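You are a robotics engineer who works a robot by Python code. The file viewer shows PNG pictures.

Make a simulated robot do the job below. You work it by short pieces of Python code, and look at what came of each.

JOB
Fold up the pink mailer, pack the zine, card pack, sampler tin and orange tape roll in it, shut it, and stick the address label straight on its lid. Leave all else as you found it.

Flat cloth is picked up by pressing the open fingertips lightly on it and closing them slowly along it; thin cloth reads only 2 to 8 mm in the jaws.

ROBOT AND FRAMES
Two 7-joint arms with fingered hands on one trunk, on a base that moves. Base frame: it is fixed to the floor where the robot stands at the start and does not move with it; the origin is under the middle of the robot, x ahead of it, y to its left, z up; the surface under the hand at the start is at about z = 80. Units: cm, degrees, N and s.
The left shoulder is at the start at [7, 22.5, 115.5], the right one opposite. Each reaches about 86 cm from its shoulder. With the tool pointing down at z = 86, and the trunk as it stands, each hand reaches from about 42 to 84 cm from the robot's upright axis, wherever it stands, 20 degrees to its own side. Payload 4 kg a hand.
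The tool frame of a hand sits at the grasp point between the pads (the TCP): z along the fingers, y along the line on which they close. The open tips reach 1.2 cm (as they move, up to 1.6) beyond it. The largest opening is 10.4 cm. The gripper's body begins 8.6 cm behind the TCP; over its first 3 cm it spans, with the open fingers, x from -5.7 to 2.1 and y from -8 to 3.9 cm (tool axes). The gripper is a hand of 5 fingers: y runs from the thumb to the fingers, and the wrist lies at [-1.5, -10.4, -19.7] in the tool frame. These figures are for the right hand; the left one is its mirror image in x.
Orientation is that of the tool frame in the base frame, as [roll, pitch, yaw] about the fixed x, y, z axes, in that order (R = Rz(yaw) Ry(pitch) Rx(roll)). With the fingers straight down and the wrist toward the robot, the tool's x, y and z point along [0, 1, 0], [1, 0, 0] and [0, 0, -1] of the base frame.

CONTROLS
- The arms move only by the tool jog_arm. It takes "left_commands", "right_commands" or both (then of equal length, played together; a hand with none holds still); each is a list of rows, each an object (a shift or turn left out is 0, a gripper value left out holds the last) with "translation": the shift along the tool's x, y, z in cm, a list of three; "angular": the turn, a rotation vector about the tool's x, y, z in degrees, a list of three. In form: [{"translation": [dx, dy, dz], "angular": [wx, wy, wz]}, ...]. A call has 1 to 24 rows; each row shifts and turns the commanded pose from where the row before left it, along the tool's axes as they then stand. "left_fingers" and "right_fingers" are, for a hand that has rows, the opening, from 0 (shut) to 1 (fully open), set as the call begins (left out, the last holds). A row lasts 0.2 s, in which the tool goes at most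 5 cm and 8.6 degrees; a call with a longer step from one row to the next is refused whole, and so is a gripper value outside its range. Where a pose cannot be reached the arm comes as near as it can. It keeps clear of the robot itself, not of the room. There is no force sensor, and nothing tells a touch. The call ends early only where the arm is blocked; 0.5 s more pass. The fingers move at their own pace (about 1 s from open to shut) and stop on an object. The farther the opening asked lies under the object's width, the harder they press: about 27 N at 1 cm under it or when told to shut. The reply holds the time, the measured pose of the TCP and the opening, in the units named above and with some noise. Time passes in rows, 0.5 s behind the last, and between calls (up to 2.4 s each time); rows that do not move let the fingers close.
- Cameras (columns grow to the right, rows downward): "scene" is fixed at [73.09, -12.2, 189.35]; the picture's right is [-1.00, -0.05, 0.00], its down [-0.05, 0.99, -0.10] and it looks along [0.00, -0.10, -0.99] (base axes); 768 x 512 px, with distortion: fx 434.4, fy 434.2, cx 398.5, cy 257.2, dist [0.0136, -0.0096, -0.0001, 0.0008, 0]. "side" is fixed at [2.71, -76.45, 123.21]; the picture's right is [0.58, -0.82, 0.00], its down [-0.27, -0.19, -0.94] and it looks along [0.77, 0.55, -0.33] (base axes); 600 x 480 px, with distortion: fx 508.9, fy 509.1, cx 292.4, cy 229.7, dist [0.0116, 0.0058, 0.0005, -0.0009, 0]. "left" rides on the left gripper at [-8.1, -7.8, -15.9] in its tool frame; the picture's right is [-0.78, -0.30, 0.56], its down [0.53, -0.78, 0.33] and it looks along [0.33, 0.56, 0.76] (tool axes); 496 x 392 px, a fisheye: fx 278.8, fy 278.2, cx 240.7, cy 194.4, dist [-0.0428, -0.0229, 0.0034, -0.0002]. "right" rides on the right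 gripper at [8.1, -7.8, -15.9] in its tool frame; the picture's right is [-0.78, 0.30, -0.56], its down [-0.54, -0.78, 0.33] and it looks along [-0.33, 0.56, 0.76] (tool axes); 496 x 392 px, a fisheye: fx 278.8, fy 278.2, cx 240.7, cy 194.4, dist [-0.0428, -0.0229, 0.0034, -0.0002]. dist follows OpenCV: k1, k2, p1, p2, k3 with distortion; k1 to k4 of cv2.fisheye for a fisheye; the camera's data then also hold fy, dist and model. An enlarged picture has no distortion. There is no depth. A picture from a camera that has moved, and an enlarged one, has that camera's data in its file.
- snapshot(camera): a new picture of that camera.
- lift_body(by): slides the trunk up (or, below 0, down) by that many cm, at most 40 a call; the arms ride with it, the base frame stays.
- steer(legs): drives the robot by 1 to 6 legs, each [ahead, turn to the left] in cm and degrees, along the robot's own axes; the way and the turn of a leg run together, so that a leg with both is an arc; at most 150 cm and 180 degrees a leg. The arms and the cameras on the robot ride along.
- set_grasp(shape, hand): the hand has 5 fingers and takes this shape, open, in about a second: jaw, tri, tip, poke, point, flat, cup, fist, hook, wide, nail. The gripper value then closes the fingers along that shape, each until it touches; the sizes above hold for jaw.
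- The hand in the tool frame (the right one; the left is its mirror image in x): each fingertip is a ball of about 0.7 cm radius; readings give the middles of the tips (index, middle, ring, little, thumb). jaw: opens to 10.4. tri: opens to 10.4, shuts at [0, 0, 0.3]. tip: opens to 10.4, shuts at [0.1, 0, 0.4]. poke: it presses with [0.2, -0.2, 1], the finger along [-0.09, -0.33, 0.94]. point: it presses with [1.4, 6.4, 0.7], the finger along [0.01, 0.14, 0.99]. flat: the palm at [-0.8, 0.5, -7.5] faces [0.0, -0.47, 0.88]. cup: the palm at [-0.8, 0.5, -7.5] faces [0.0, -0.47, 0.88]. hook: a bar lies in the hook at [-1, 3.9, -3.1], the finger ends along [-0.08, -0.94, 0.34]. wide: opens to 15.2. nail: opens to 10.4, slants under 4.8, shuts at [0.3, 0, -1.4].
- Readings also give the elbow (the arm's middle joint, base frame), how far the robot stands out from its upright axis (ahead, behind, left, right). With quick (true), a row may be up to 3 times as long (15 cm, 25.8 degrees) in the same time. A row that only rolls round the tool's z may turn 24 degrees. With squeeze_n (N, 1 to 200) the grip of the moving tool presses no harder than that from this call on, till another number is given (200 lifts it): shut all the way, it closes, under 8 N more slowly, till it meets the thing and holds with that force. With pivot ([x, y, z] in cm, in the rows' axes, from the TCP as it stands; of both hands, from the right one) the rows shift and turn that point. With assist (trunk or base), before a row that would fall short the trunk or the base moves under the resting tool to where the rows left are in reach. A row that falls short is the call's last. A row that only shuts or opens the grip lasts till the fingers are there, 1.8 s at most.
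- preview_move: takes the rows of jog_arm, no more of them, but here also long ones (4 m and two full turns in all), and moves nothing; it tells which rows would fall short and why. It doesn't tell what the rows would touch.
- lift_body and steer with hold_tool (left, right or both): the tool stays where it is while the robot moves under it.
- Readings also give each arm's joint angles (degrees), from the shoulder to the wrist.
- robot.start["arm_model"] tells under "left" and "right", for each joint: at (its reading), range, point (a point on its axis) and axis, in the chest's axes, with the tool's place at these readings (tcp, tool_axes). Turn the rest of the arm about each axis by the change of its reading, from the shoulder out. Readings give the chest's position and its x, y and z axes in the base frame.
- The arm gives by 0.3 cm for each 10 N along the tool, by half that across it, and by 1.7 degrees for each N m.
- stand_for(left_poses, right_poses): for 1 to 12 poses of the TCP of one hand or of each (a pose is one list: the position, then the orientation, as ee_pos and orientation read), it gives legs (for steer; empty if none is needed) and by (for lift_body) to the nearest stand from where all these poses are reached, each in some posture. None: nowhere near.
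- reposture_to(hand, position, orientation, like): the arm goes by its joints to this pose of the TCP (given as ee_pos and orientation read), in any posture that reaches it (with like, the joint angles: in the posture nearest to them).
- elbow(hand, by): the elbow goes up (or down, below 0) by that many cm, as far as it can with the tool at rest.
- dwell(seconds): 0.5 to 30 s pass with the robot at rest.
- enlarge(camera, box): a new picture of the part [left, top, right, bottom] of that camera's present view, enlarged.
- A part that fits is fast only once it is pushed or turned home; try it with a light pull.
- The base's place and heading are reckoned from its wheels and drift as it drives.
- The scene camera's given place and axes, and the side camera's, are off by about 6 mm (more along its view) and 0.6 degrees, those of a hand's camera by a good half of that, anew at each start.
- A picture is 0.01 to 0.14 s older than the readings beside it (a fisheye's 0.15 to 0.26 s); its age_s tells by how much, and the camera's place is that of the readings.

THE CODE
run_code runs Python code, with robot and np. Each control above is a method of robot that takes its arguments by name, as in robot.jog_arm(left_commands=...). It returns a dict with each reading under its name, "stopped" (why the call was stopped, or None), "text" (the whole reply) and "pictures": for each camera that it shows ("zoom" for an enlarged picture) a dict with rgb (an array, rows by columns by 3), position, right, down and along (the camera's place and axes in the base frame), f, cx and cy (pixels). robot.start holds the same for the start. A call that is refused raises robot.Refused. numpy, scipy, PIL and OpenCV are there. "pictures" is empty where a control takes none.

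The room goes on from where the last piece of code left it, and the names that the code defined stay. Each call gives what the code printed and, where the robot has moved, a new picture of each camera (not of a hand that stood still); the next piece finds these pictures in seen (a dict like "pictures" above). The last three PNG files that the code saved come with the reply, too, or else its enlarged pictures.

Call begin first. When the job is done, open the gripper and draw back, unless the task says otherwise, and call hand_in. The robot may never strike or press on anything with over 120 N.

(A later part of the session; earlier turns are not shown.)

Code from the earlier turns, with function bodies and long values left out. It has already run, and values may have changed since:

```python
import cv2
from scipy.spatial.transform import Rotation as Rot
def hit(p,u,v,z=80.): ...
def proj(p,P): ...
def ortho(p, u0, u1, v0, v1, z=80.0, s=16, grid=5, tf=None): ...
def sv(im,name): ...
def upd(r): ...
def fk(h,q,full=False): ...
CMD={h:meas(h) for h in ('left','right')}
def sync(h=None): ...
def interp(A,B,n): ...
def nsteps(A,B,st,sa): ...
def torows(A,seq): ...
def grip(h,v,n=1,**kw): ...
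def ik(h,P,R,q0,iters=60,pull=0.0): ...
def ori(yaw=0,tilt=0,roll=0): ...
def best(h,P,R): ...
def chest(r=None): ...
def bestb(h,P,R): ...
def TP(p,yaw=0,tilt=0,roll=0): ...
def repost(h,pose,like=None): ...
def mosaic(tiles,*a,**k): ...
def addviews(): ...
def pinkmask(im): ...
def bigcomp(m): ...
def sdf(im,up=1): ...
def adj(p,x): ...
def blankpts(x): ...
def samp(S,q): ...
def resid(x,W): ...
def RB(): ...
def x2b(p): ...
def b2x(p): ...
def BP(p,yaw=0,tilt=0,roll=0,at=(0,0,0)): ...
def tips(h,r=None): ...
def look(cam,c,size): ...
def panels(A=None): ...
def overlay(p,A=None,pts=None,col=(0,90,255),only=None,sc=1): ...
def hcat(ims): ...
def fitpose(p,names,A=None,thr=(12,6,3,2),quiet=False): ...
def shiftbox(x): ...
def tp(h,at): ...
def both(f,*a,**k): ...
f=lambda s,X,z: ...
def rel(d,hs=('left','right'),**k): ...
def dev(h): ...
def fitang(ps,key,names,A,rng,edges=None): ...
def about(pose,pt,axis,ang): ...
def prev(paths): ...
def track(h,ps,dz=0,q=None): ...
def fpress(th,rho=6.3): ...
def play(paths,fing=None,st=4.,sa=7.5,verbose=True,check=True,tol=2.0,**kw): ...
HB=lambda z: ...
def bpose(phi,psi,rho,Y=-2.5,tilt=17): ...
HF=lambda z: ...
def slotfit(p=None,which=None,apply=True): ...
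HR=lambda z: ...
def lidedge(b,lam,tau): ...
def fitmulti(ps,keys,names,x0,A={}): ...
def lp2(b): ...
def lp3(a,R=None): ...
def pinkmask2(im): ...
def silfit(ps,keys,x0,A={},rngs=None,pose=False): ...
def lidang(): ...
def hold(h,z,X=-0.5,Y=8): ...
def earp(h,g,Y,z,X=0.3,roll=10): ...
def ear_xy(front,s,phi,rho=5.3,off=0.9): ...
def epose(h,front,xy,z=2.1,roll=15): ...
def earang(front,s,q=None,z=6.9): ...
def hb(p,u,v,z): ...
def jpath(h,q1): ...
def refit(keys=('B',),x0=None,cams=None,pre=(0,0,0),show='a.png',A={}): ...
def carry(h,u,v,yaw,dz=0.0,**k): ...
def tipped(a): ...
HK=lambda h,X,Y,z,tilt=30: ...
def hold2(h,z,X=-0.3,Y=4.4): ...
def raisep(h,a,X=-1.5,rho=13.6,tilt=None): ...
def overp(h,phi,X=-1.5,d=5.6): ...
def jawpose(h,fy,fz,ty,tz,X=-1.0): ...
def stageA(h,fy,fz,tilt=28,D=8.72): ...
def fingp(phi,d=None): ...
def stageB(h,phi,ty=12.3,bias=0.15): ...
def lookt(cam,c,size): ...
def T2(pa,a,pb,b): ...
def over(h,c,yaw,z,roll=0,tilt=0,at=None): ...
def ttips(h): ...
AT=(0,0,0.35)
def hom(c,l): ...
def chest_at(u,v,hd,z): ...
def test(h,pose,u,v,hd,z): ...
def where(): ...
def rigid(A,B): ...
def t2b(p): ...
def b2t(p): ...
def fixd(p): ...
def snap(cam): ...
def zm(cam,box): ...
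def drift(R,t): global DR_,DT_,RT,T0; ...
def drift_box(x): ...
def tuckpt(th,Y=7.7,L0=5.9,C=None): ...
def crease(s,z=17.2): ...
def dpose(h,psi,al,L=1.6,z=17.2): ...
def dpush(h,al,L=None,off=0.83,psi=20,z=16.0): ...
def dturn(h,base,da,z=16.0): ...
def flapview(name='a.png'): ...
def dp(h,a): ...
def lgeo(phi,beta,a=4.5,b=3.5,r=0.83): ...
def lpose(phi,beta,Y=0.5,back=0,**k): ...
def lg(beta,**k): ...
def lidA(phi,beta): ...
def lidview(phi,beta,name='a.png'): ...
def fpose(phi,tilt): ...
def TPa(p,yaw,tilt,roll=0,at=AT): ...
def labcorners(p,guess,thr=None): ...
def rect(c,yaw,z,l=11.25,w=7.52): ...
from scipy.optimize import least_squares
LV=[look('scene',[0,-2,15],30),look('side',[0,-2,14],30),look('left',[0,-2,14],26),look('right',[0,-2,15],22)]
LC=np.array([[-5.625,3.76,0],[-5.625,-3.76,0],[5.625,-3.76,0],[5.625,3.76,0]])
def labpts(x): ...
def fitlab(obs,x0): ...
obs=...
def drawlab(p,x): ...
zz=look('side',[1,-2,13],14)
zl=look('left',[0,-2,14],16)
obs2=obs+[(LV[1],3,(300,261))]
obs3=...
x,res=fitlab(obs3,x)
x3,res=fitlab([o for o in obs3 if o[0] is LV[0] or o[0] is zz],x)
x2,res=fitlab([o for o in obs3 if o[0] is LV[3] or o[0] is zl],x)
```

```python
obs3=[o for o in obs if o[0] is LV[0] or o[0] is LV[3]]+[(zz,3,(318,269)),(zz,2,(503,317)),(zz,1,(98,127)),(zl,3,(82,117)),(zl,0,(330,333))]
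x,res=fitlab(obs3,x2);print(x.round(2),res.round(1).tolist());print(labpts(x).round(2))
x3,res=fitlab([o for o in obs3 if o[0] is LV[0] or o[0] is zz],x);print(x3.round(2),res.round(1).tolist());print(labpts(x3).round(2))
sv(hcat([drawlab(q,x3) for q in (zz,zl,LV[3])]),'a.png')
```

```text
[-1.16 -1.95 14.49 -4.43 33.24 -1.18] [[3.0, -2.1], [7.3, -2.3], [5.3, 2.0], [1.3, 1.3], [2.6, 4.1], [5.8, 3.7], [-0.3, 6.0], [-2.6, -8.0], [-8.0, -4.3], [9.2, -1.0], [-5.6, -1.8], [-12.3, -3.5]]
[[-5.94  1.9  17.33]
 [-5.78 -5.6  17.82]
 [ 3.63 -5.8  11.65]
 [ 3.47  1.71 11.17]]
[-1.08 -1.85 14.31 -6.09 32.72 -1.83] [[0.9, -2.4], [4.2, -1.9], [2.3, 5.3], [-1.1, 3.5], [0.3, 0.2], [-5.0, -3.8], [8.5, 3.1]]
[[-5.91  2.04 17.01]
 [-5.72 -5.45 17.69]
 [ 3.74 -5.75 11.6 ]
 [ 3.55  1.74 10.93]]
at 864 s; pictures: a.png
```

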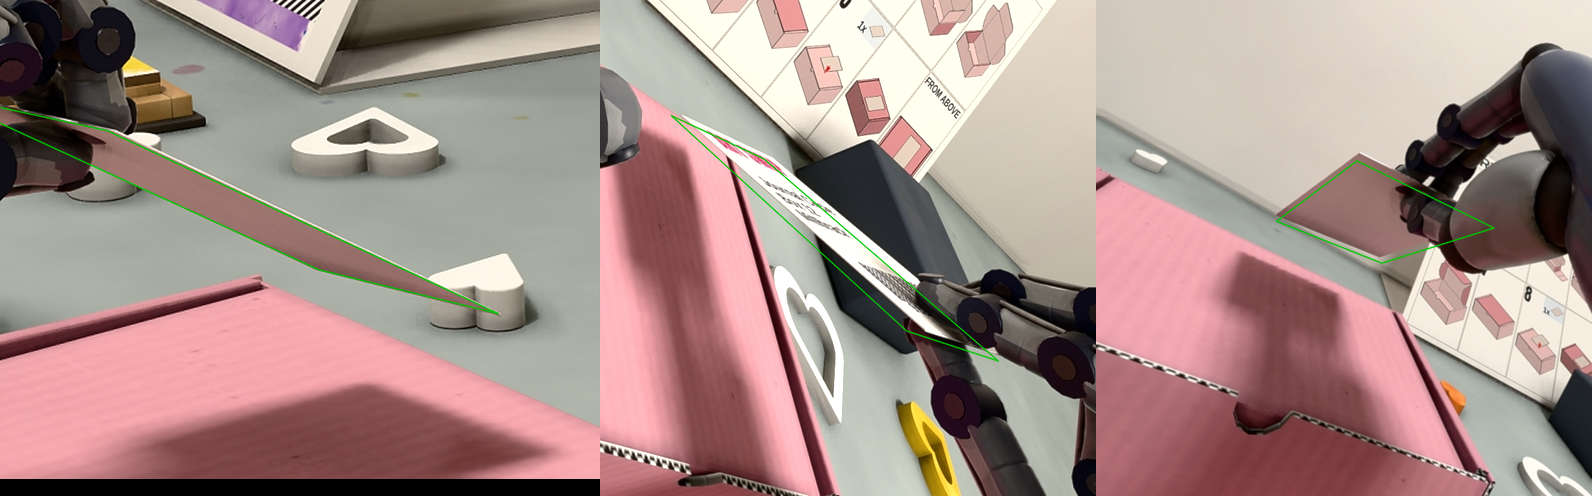

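```python
def setlab(x):
    global LT
    p,R=CMD['right'];Rl=RB()@Rot.from_euler('xyz',x[3:],degrees=True).as_matrix();LT=(R.T@(x2b(x[:3])-p),R.T@Rl)
def labpose(far,pitch,yaw=0,roll=0):
    Rl=Rot.from_euler('xyz',[roll,pitch,yaw],degrees=True).as_matrix();c=np.array(far,float)-Rl@[5.625,0,0]
    R=RB()@Rl@LT[1].T;return (x2b(c)-R@LT[0],R)
setlab(x3)
r=play({'left':[BP((-2,30,26),20,0,-90,AT)]},st=3)
r=upd(robot.set_grasp(shape='poke',hand='left'));sync('left');print(r['left_fingertips'],r['right_width'])
PK=(-0.2,-0.2,1.0)
pose=BP((3,22,24),-75,19,0,PK)
c,C=chest();o=ik('left',C.T@(pose[0]-c),C.T@pose[1],np.array([20.5,65.8,-30.9,115.5,75.7,-56.6,-16.0]),pull=15);print(o[0].round(0),o[1],o[2]);jpath('left',o[0]);QL=o[0]
for p in ((4.8,-2,9),(-4.5,-5,8.5)):
    P=BP(p,-75,19,0,PK);o=ik('left',C.T@(P[0]-c),C.T@P[1],QL,pull=15);print(o[0].round(0),round(o[1],2),round(o[2]),b2x(c+C@o[3][3]).round(0),b2x(c+C@o[3][5]).round(0))
prev({'right':[labpose((5.7,-2,10.5),22),labpose((5.7,-2,8.8),15),labpose((5.7,-2,7.7),15)]})
```

```text
left dev [ 0.16 -0.13 -0.06] rot [ 0.  -0.2 -0.4] w 8.44 q [2, 84, -62, 116, 80, 52, 68]
[[-0.16, 0.6, 0.42], [0.89, -0.33, -4.53], [2.49, -0.66, -5.06], [3.88, -0.95, -5.47], [-1.0, 0.14, -3.87]] 0.04
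[ 19.  58. -22. 110.  98. -55. -46.] 0.00017970246693950858 34.309180989802954
0.0 tcp [-2. 30. 26.] wrist [-18.  45.  24.] cam [-15.  43.  34.]
0.17 tcp [ 1. 27. 23.] wrist [-14.  43.  26.] cam [-11.  37.  34.]
0.33 tcp [ 3. 24. 21.] wrist [-10.  41.  28.] cam [-9. 33. 34.]
0.5 tcp [ 4. 23. 21.] wrist [-7. 40. 30.] cam [-8. 30. 34.]
0.67 tcp [ 4. 22. 21.] wrist [-4. 39. 33.] cam [-8. 29. 35.]
0.83 tcp [ 4. 22. 23.] wrist [-2. 38. 37.] cam [-8. 30. 36.]
1.0 tcp [ 3. 22. 25.] wrist [ 0. 38. 40.] cam [-8. 32. 38.]
[ 31.  22. -49.  84.  67. -41. -38.] 0.0 45 [-18.  38.  27.] [ 2. 14. 25.]
[ 22.  21. -53.  98.  47. -41. -21.] 0.0 44 [-23.  38.  24.] [-7. 11. 25.]
every row is in reach
right fingertips at the last pose, as now bent (base frame): [[64.7, -2.9, 90.9], [64.2, -4.7, 91.0], [57.1, -4.7, 91.2], [56.4, -5.8, 91.0], [64.1, -3.7, 89.9]]
at 867 s; pictures: scene, left, side
```

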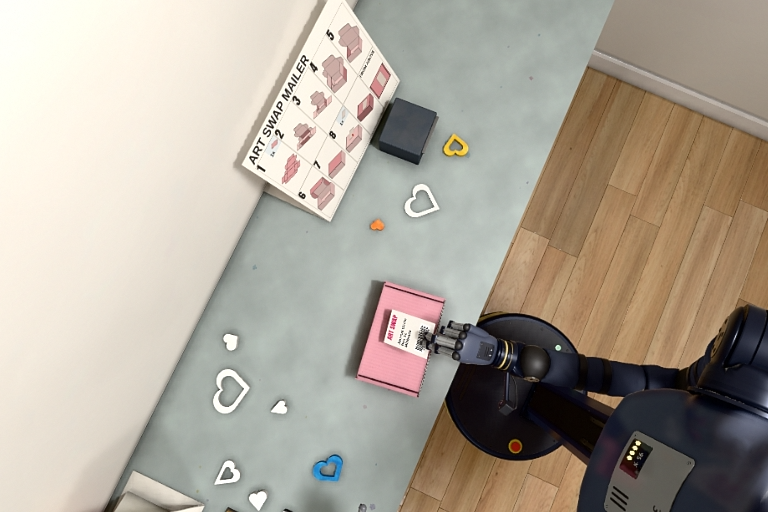

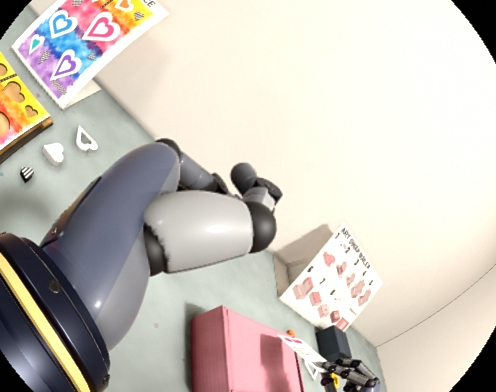

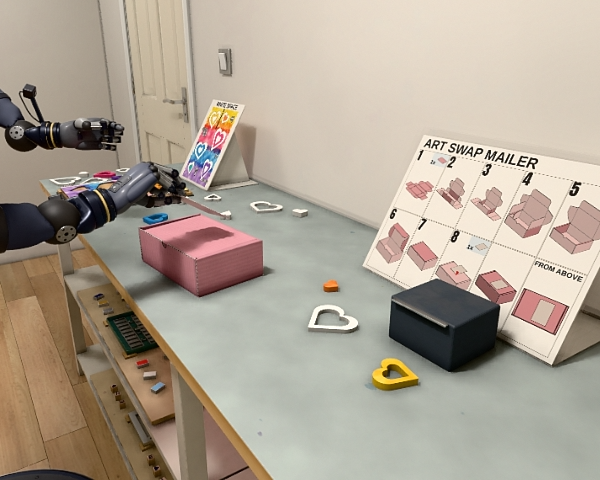

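```python
PK=(-0.16,0.6,0.42)
repost('left',pose,like=QL)
r=play({'right':[labpose((5.7,-2,10.8),22),labpose((5.7,-2,9.0),16)]},st=1.2,sa=3)
print(r['right_width'],tips('right').round(2))
LV=[look('scene',[0,-2,9],32),look('side',[0,-2,9],20),look('left',[0,-2,9],26),look('right',[0,-2,10],18)]
Rl=Rot.from_euler('xyz',[0,16,0],degrees=True).as_matrix();xe=np.r_[np.array([5.7,-2,9.0])-Rl@[5.625,0,0],0,16,0]
sv(hcat([drawlab(q,xe) for q in LV[:2]]),'a.png');sv(hcat([drawlab(q,xe) for q in LV[2:]]),'b.png')
```

```text
left q [18.6, 58.7, -22.4, 109.8, 98.9, -54.9, -46.2] elbow(t) [ 34.52  74.58 116.27] err [2.   0.18 0.12]
right dev [-0.02 -0.02 -0.03] rot [-0.3  0.4 -0. ] w 0.04 q [-17, -1, -25, 80, 14, 54, -17]
0.04 [[ -3.95  -1.41  12.37]
 [ -4.13  -3.29  12.57]
 [-10.97  -4.81  12.79]
 [-11.32  -6.07  12.57]
 [ -4.42  -2.31  11.31]]
at 872 s; pictures: scene, right, left, side, a.png, b.png
```

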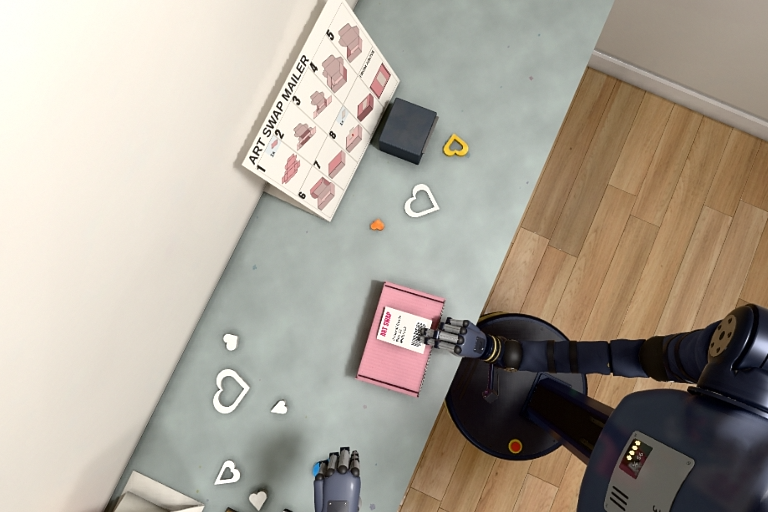

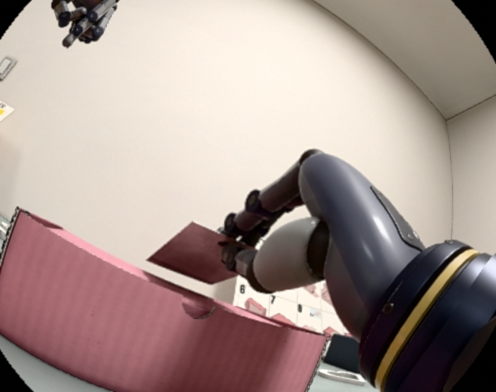

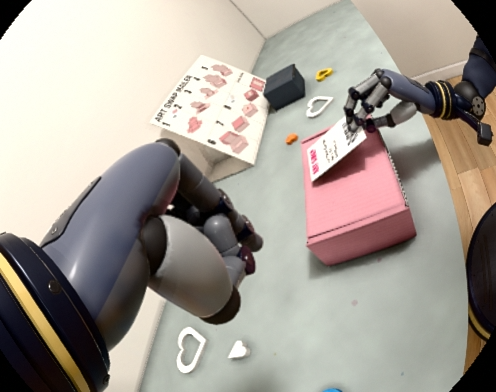

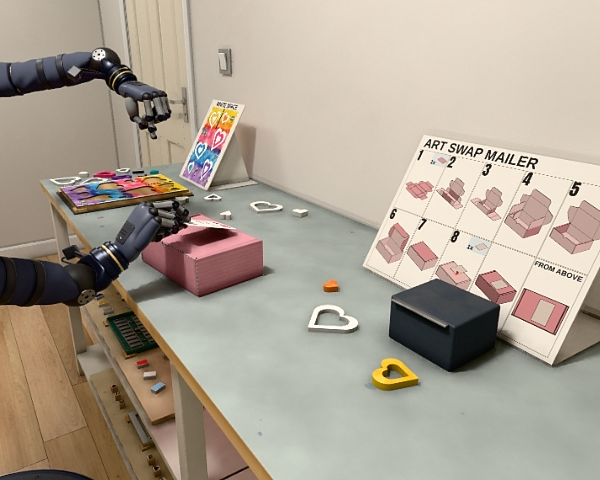

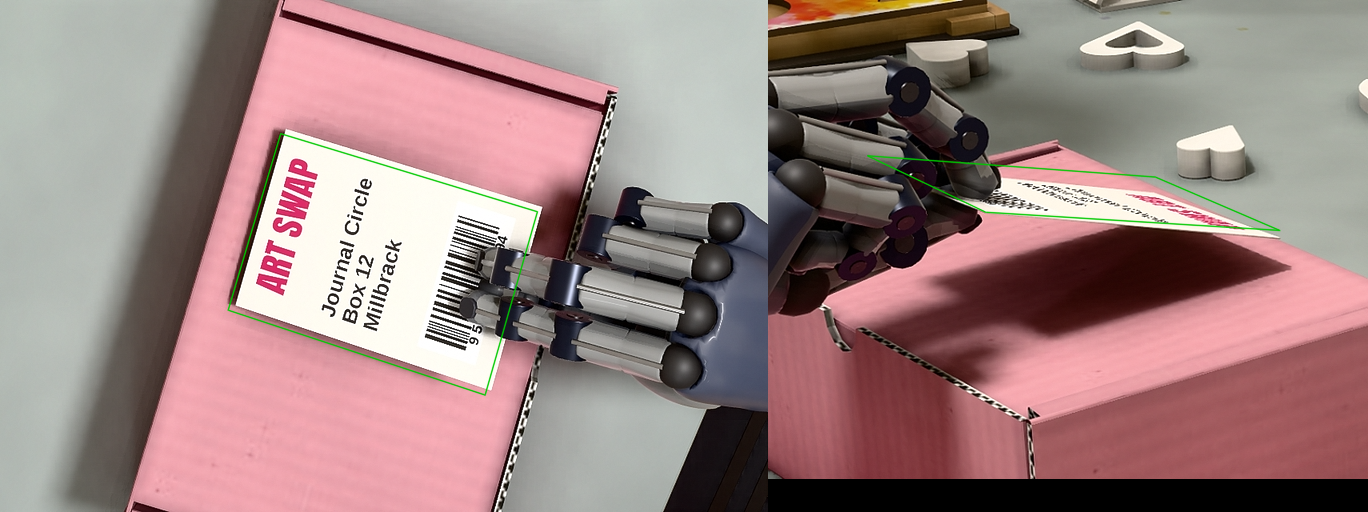

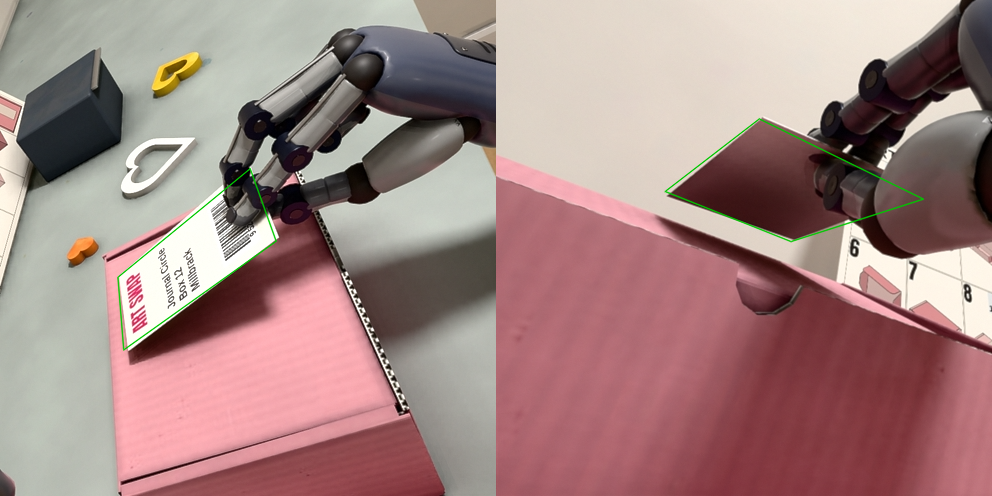

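```python
c4=labcorners(LV[0],b2t(x2b(labpts(xe))));print(c4.round(1))
obs4=[(LV[0],i,c4[i]) for i in range(4)]+[(LV[1],2,(511,238)),(LV[1],1,(219,213)),(LV[2],3,(128,350)),(LV[2],2,(120,277)),(LV[2],0,(279,238)),(LV[3],3,(172,196)),(LV[3],0,(267,118)),(LV[3],2,(294,242))]
x,res=fitlab(obs4,xe);print(x.round(2),res.round(1).tolist());print(labpts(x).round(2))
big=look('scene',[0,0,8],42)
im=ortho(big,-9,9,-13,13,z=7.75,s=40,grid=0,tf=x2b)
for X in (-7.45,7.6): cv2.line(im,(0,int((9-X)*40)),(im.shape[1],int((9-X)*40)),(0,0,255),1)
for Y in (-11.6,-10.5,10.5,11.6): cv2.line(im,(int((13-Y)*40),0),(int((13-Y)*40),im.shape[0]),(0,0,255),1)
sv(im,'a.png')
```

```text
[[490.8 390.2]
 [541.6 206.4]
 [285.6 128.5]
 [235.1 304.8]]
[ 0.15 -2.19 10.47 -0.37 17.12  0.19] [[-1.4, 0.3], [-0.8, 0.6], [-0.4, 1.8], [-1.4, 1.8], [-0.5, -1.2], [-1.1, -0.4], [-0.6, -1.6], [0.4, -1.2], [-1.6, -0.7], [-1.4, 0.4], [2.3, 2.6], [3.1, 3.3]]
[[-5.25  1.55 12.1 ]
 [-5.21 -5.97 12.15]
 [ 5.54 -5.93  8.84]
 [ 5.5   1.59  8.79]]
at 872 s; pictures: a.png
```

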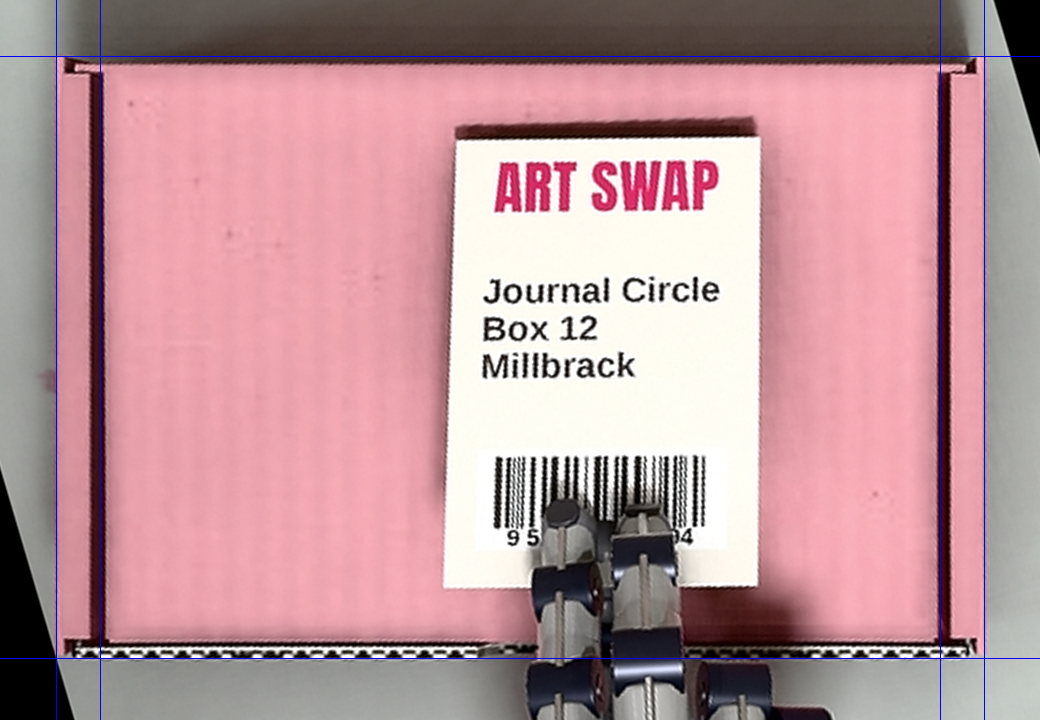

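```python
setlab(x)
r=play({'right':[labpose((5.63,-2.0,8.5),15,-0.2),labpose((5.63,-2.0,8.0),14,-0.2)]},st=0.5,sa=2)
print(tips('right').round(2))
r=play({'left':[BP((4.7,4,16),-75,19,0,PK),BP((4.7,-2,11.0),-75,19,0,PK)]},st=2.5,sa=5)
print(tips('left').round(2))
sv(hcat([look('side',[0,-2,9],24)['rgb'],look('right',[-2,-2,9],16)['rgb'],look('left',[1,-2,8],22)['rgb']]),'a.png')
```

```text
right dev [-0.09  0.06 -0.01] rot [-0.3  0.1  0. ] w 0.04 q [-13, -2, -26, 71, 14, 62, -16]
[[ -4.09  -1.11  11.07]
 [ -4.29  -2.98  11.24]
 [-11.14  -4.45  11.05]
 [-11.48  -5.71  10.8 ]
 [ -4.49  -1.99   9.98]]
left dev [ 0.08  0.02 -0.53] rot [ 0.4  0.2 -0.1] w 0.0 q [29, 21, -46, 86, 65, -45, -38]
[[ 4.44 -1.4  10.35]
 [ 5.13  0.85 14.96]
 [ 6.61  1.72 15.67]
 [ 7.82  2.39 16.28]
 [ 3.82  0.2  14.41]]
at 876 s; pictures: scene, right, left, side, a.png
```

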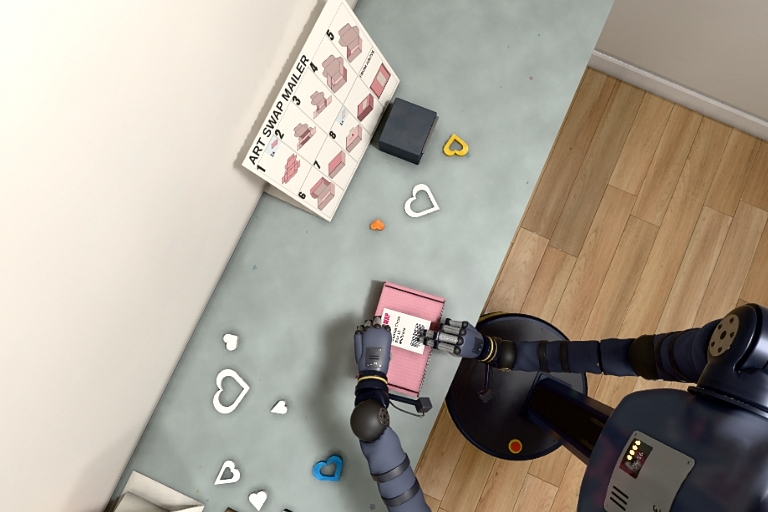

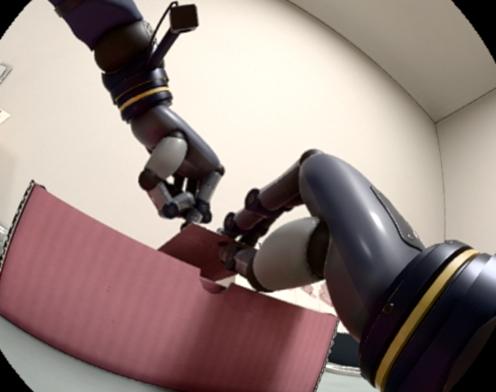

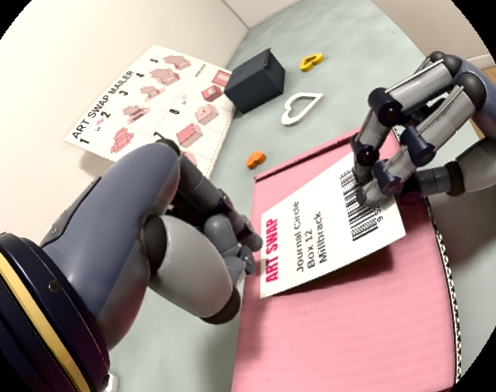

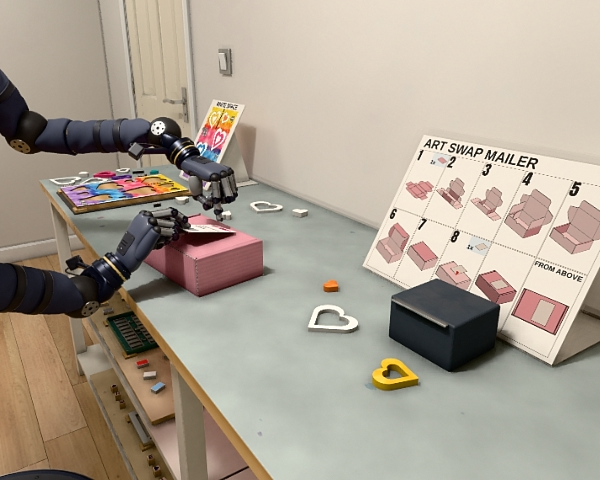

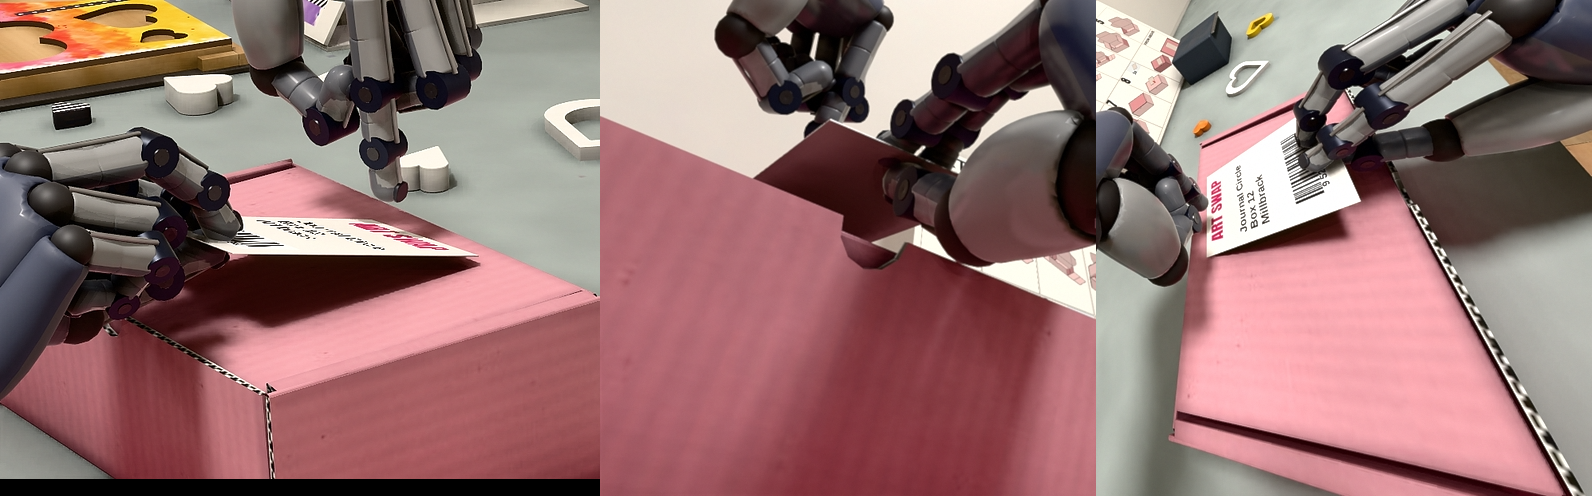

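```python
r=upd(robot.dwell(seconds=0.5)); sync('left'); PK=tuple(r['left_fingertips'][0]); print(PK,tips('left')[0])
play({'left':[BP((4.75,-2,9.7),-75,19,0,PK)]},st=0.6); print(tips('left')[0])
r=play({'right':[labpose((5.63,-2.0,7.75),14,-0.2)]*2},st=0.5,sa=2)
for z in (9.1,8.8,8.6,8.4):
    r=play({'left':[BP((4.75,-2,z),-75,19,0,PK)]*2},st=0.6,verbose=False); print(z,dev('left').round(2),tips('left')[0].round(2))
sv(hcat([look('side',[1,-2,9],18)['rgb'],look('left',[1,-2,8],20)['rgb'],look('scene',[0,-2,8],30)['rgb']]),'a.png')
```

```text
(-0.34, -0.05, 0.32) [ 4.49 -1.3  10.48]
left dev [-0.1  -0.03  0.03] rot [0.  0.2 0.2] w 0.0 q [29, 20, -46, 84, 65, -43, -39]
[ 4.65 -2.04  9.73]
right dev [ 0.12  0.04 -0.04] rot [-0.3  0.1  0.1] w 0.04 q [-13, -2, -26, 70, 14, 63, -16]
9.1 [-0.1   0.16  0.  ] [ 4.65 -1.84  9.1 ]
8.8 [-0.1   0.23  0.15] [ 4.65 -1.77  8.95]
8.6 [-0.12  0.03  0.1 ] [ 4.63 -1.97  8.7 ]
8.4 [-0.1   0.02  0.25] [ 4.66 -1.87  8.61]
at 880 s; pictures: scene, left, side, a.png
```

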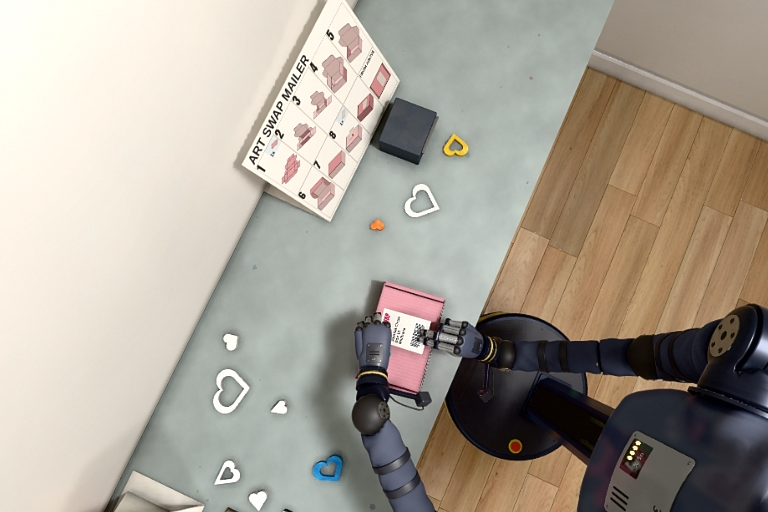

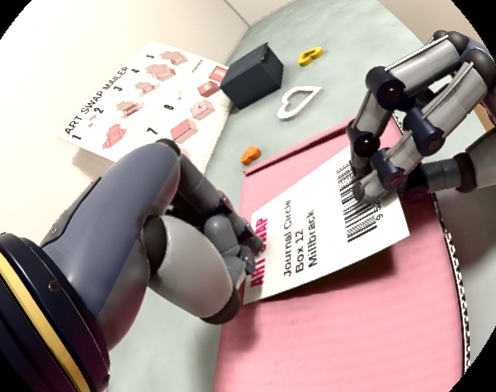

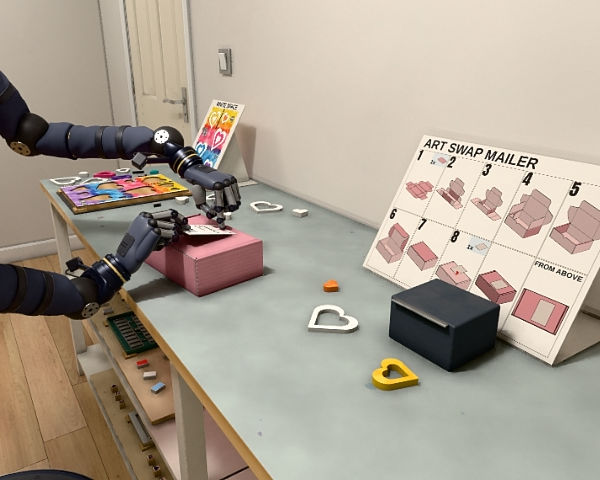

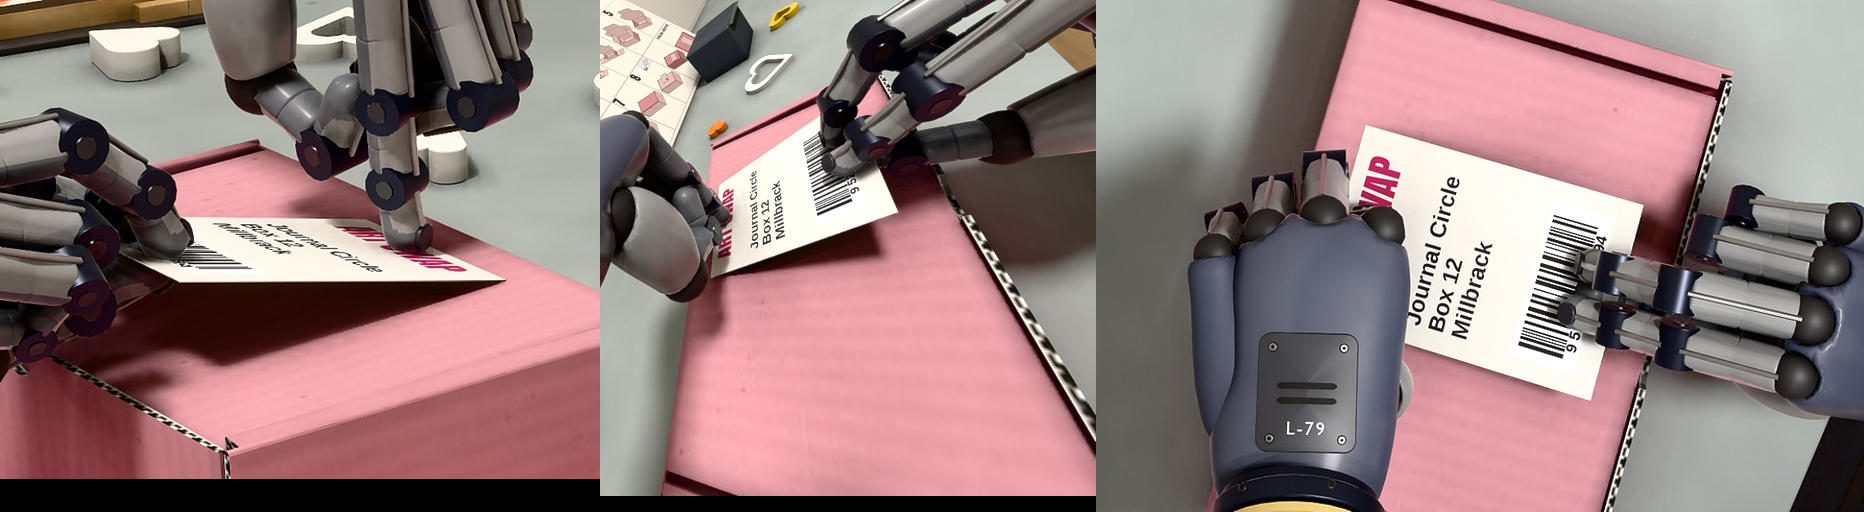

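```python
r=play({'right':[(CMD['right'][0]+RB()@[0,0,0.15],CMD['right'][1]),(CMD['right'][0]+RB()@[0,0,0.3],CMD['right'][1])]+[(CMD['right'][0]+RB()@[0,0,0.3],CMD['right'][1])]*6},fing={'right':0.1})
print(tips('right').round(2))
PR=CMD['right']
r=play({'right':[(PR[0]+RB()@[-d,0,0],PR[1]) for d in (0.3,0.6,0.9,1.2,1.5,1.9,2.4,3.0)],'left':[BP((4.75,-2,z),-75,19,0,PK) for z in (8.4,8.4,8.38,8.35,8.3,8.27,8.25,8.25)]},st=0.7)
print(tips('left')[0].round(2))
sv(hcat([look('side',[0,-2,9],20)['rgb'],look('left',[0,-2,8],20)['rgb'],look('scene',[0,-2,8],30)['rgb']]),'a.png')
```

```text
right dev [-0.07  0.   -0.01] rot [-0.2  0.2  0.1] w 0.58 q [-13, -2, -26, 71, 14, 62, -16]
[[ -4.    -1.2   11.4 ]
 [ -4.06  -2.88  11.6 ]
 [-11.13  -4.51  11.11]
 [-11.47  -5.77  10.85]
 [ -4.54  -1.96   9.65]]
right dev [-0.11 -0.05 -0.06] rot [-0.3  0.   0.2] w 0.8 q [-18, 0, -26, 74, 13, 64, -16]
left dev [-0.11  0.12  0.2 ] rot [0.  0.3 0.2] w 0.0 q [28, 20, -46, 82, 66, -42, -41]
[ 4.82 -1.98  8.53]
at 884 s; pictures: scene, right, side, a.png
```

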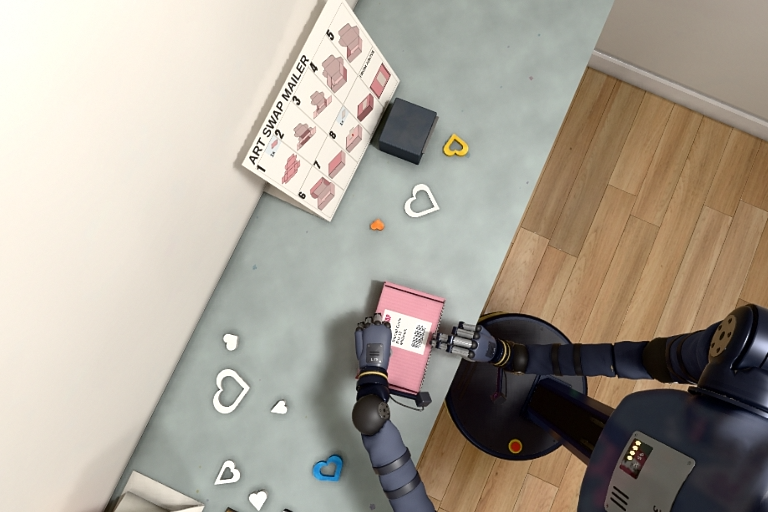

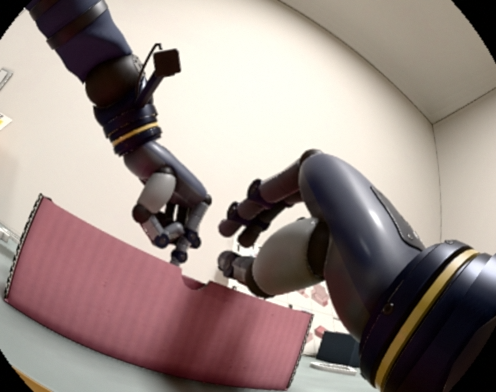

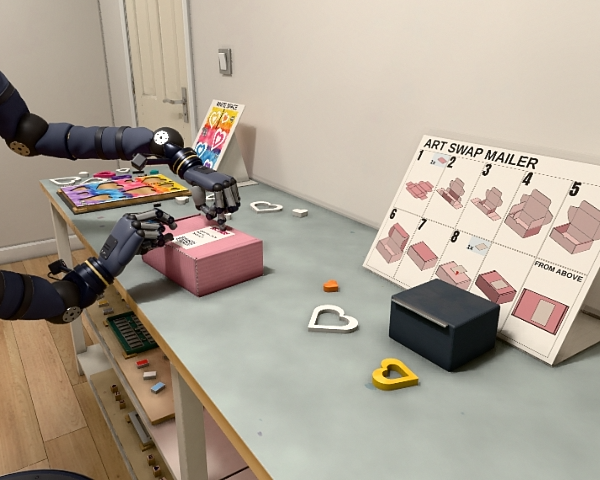

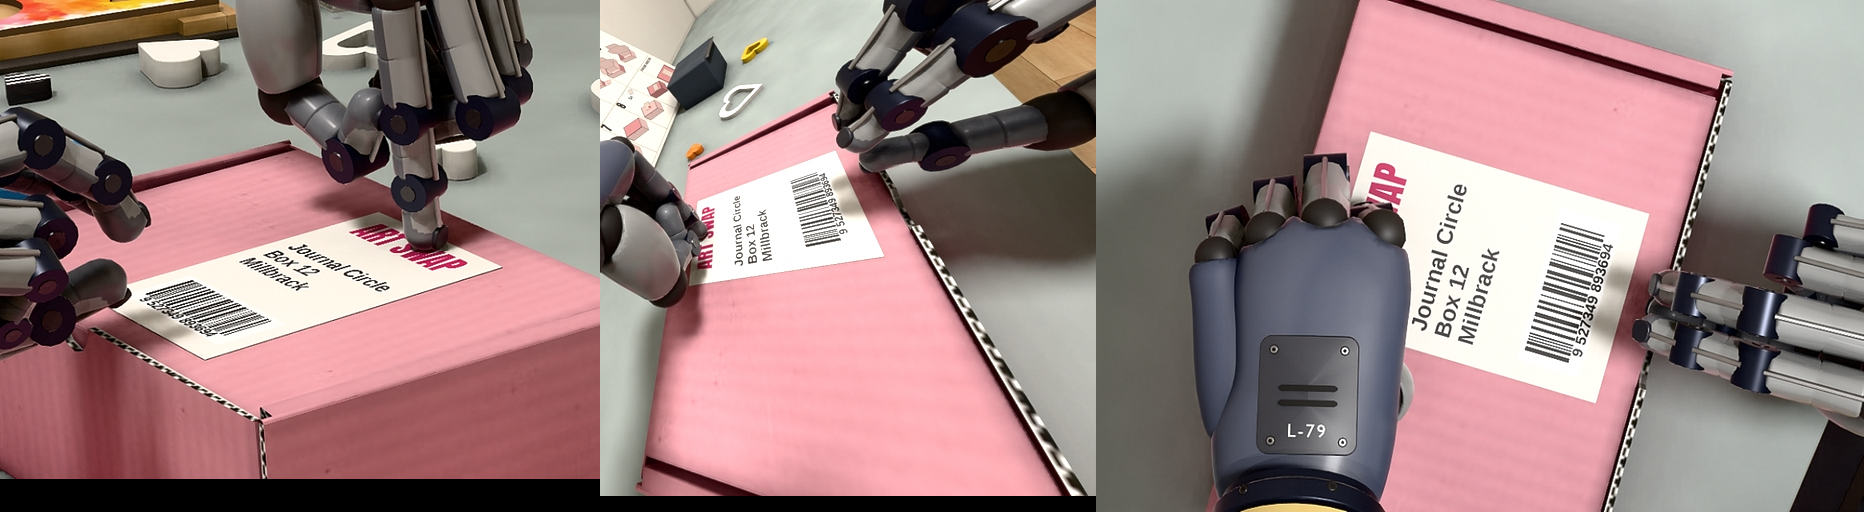

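```python
PR=CMD['right']
r=play({'right':[(PR[0]+RB()@[-2,0,3],PR[1]),BP((-6,-14,18),0,62,0,AT),BP((-4,-26,20),0,55,0,AT)]},st=2.5,sa=5)
r=play({'left':[BP((4.75,-2,8.15),-75,19,0,PK)]*4},st=0.6)
r=play({'left':[BP((4.75,-2,9.5),-75,19,0,PK),BP((2,18,15),-75,19,0,PK)]},st=2.5)
def labcheck(name='a.png'):
    big=look('scene',[0,0,8],42)
    c4=labcorners(big,b2t(x2b(labpts(np.array([0,-2,7.6,0,-1.5,0])))))
    P=np.array([b2x(hit(big,*c4[i],79.95+(7.45 if i<2 else 7.72))) for i in range(4)]);print(P.round(2).tolist(),'centre',P.mean(0).round(2),'yaw',np.degrees(np.arctan2(*((P[2]+P[3]-P[0]-P[1])[[1,0]]))).round(2))
    im=ortho(big,-9,9,-13,13,z=7.7,s=36,grid=0,tf=x2b)
    for X in (-7.45,7.45): cv2.line(im,(0,int((9-X)*36)),(im.shape[1],int((9-X)*36)),(0,0,255),1)
    for Y in (-11.6,11.6): cv2.line(im,(int((13-Y)*36),0),(int((13-Y)*36),im.shape[0]),(0,0,255),1)
    sv(im,name)
labcheck()
```

```text
right dev [-0.19 -0.13  0.14] rot [0. 0. 0.] w 0.91 q [-26, 26, 2, 117, 33, 2, -9]
left dev [-0.14 -0.    0.2 ] rot [-0.1  0.2  0.2] w 0.0 q [28, 20, -46, 82, 67, -42, -42]
left dev [-0.04  0.04  0.31] rot [-0.1  0.1  0.1] w 0.0 q [15, 50, -31, 104, 91, -48, -51]
[[-5.77, 2.15, 7.45], [-5.76, -5.41, 7.45], [5.55, -5.39, 7.72], [5.54, 2.17, 7.72]] centre [-0.11 -1.62  7.58] yaw 0.09
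at 891 s; pictures: scene, right, left, side, a.png
```

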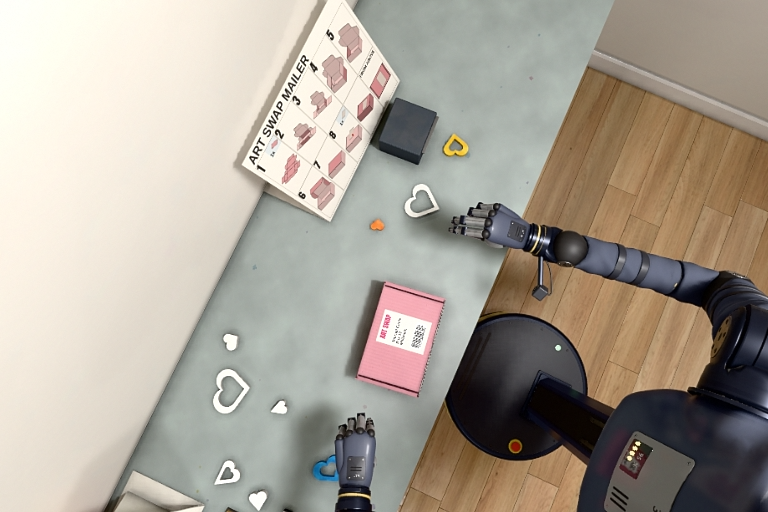

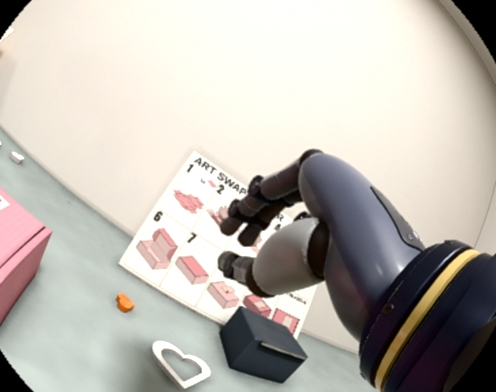

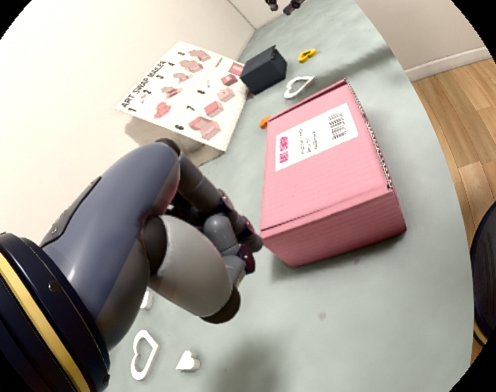

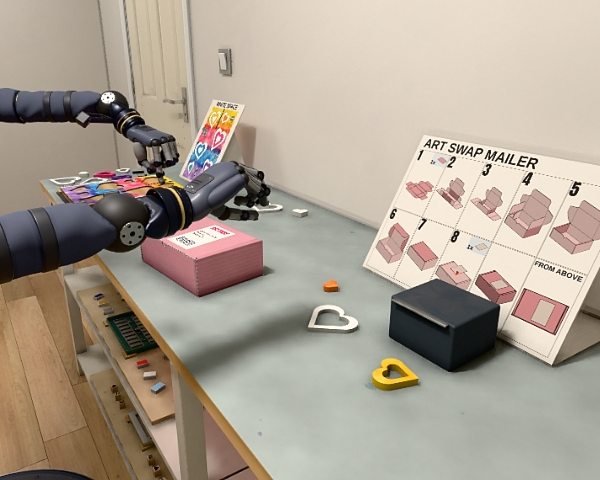

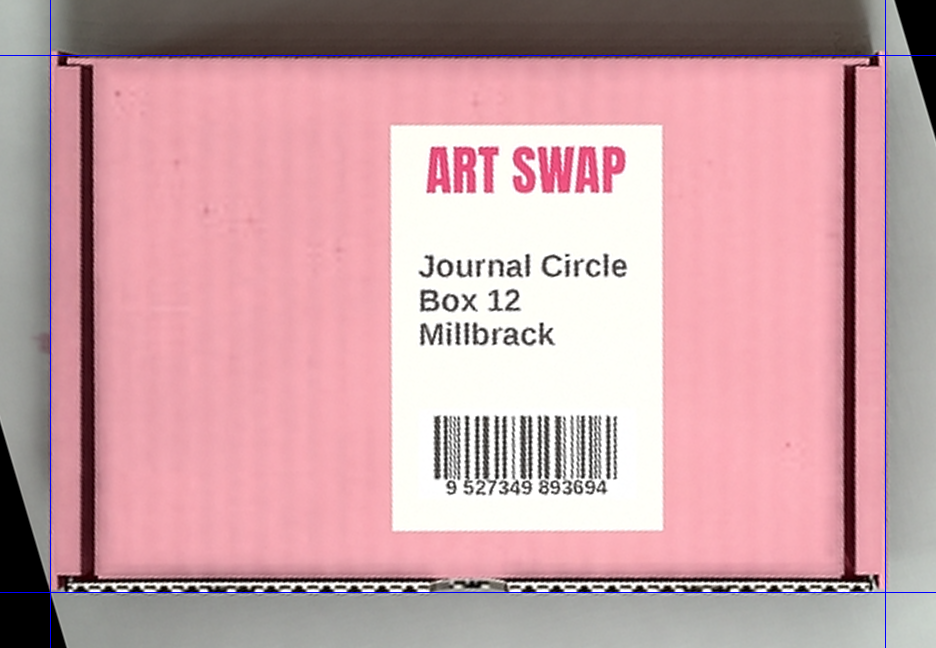

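```python
def zs(X): return 7.72+(X-5.6)*0.03+0.85
pts=[(1.5,-1.6),(-1.7,-1.6),(-4.8,-1.6),(-4.8,1.2),(-1.7,1.2),(1.5,1.2),(4.6,1.2),(4.6,-1.6),(4.6,-4.4),(1.5,-4.4),(-1.7,-4.4),(-4.8,-4.4)]
play({'left':[BP((1.5,2,12),-75,19,0,PK)]},st=3,verbose=False)
for X,Y in pts:
    z=zs(X)
    play({'left':[BP((X,Y,z+1.0),-75,19,0,PK)]*2},st=3,verbose=False)
    play({'left':[BP((X,Y,z+0.3),-75,19,0,PK),BP((X,Y,z-0.1),-75,19,0,PK)]+[BP((X,Y,z-0.5),-75,19,0,PK)]*5},st=1,verbose=False)
    print((X,Y),round(z-0.5,2),dev('left').round(2),tips('left')[0].round(2))
    play({'left':[BP((X,Y,z+0.2),-75,19,0,PK),BP((X,Y,z+1.0),-75,19,0,PK)]},st=1,verbose=False)
r=play({'left':[BP((-2,0,12),-75,19,0,PK),BP((0,19,15),-75,19,0,PK)]},st=3)
labcheck()
sv(hcat([look('side',[0,-2,7],30)['rgb'],look('left',[0,0,7],30)['rgb']]),'b.png')
```

```text
(1.5, -1.6) 7.95 [-0.23  0.09  0.35] [ 1.49 -1.62  8.37]
(-1.7, -1.6) 7.85 [-0.13  0.15  0.23] [-1.86 -1.48  8.13]
(-4.8, -1.6) 7.76 [-0.07  0.04  0.34] [-4.75 -1.61  8.15]
(-4.8, 1.2) 7.76 [-0.25 -0.04  0.26] [-4.97  1.13  8.  ]
(-1.7, 1.2) 7.85 [-0.32 -0.02  0.29] [-1.95  1.2   8.09]
(1.5, 1.2) 7.95 [-0.2   0.16  0.36] [1.46 1.37 8.34]
(4.6, 1.2) 8.04 [0.13 0.13 0.26] [4.9  1.34 8.33]
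(4.6, -1.6) 8.04 [-0.18  0.1   0.31] [ 4.59 -1.49  8.38]
(4.6, -4.4) 8.04 [-0.03  0.14  0.36] [ 4.73 -4.25  8.43]
(1.5, -4.4) 7.95 [-0.05  0.05  0.41] [ 1.58 -4.36  8.38]
(-1.7, -4.4) 7.85 [-0.11  0.26  0.4 ] [-1.61 -4.25  8.36]
(-4.8, -4.4) 7.76 [-0.04  0.1   0.32] [-4.63 -4.4   8.19]
left dev [-0.26  0.21  0.1 ] rot [0.  0.2 0.1] w 0.0 q [13, 55, -33, 108, 94, -42, -52]
[[-5.77, 2.15, 7.45], [-5.76, -5.41, 7.45], [5.55, -5.39, 7.72], [5.53, 2.16, 7.72]] centre [-0.11 -1.62  7.58] yaw 0.08
at 934 s; pictures: scene, left, side, a.png, b.png
```

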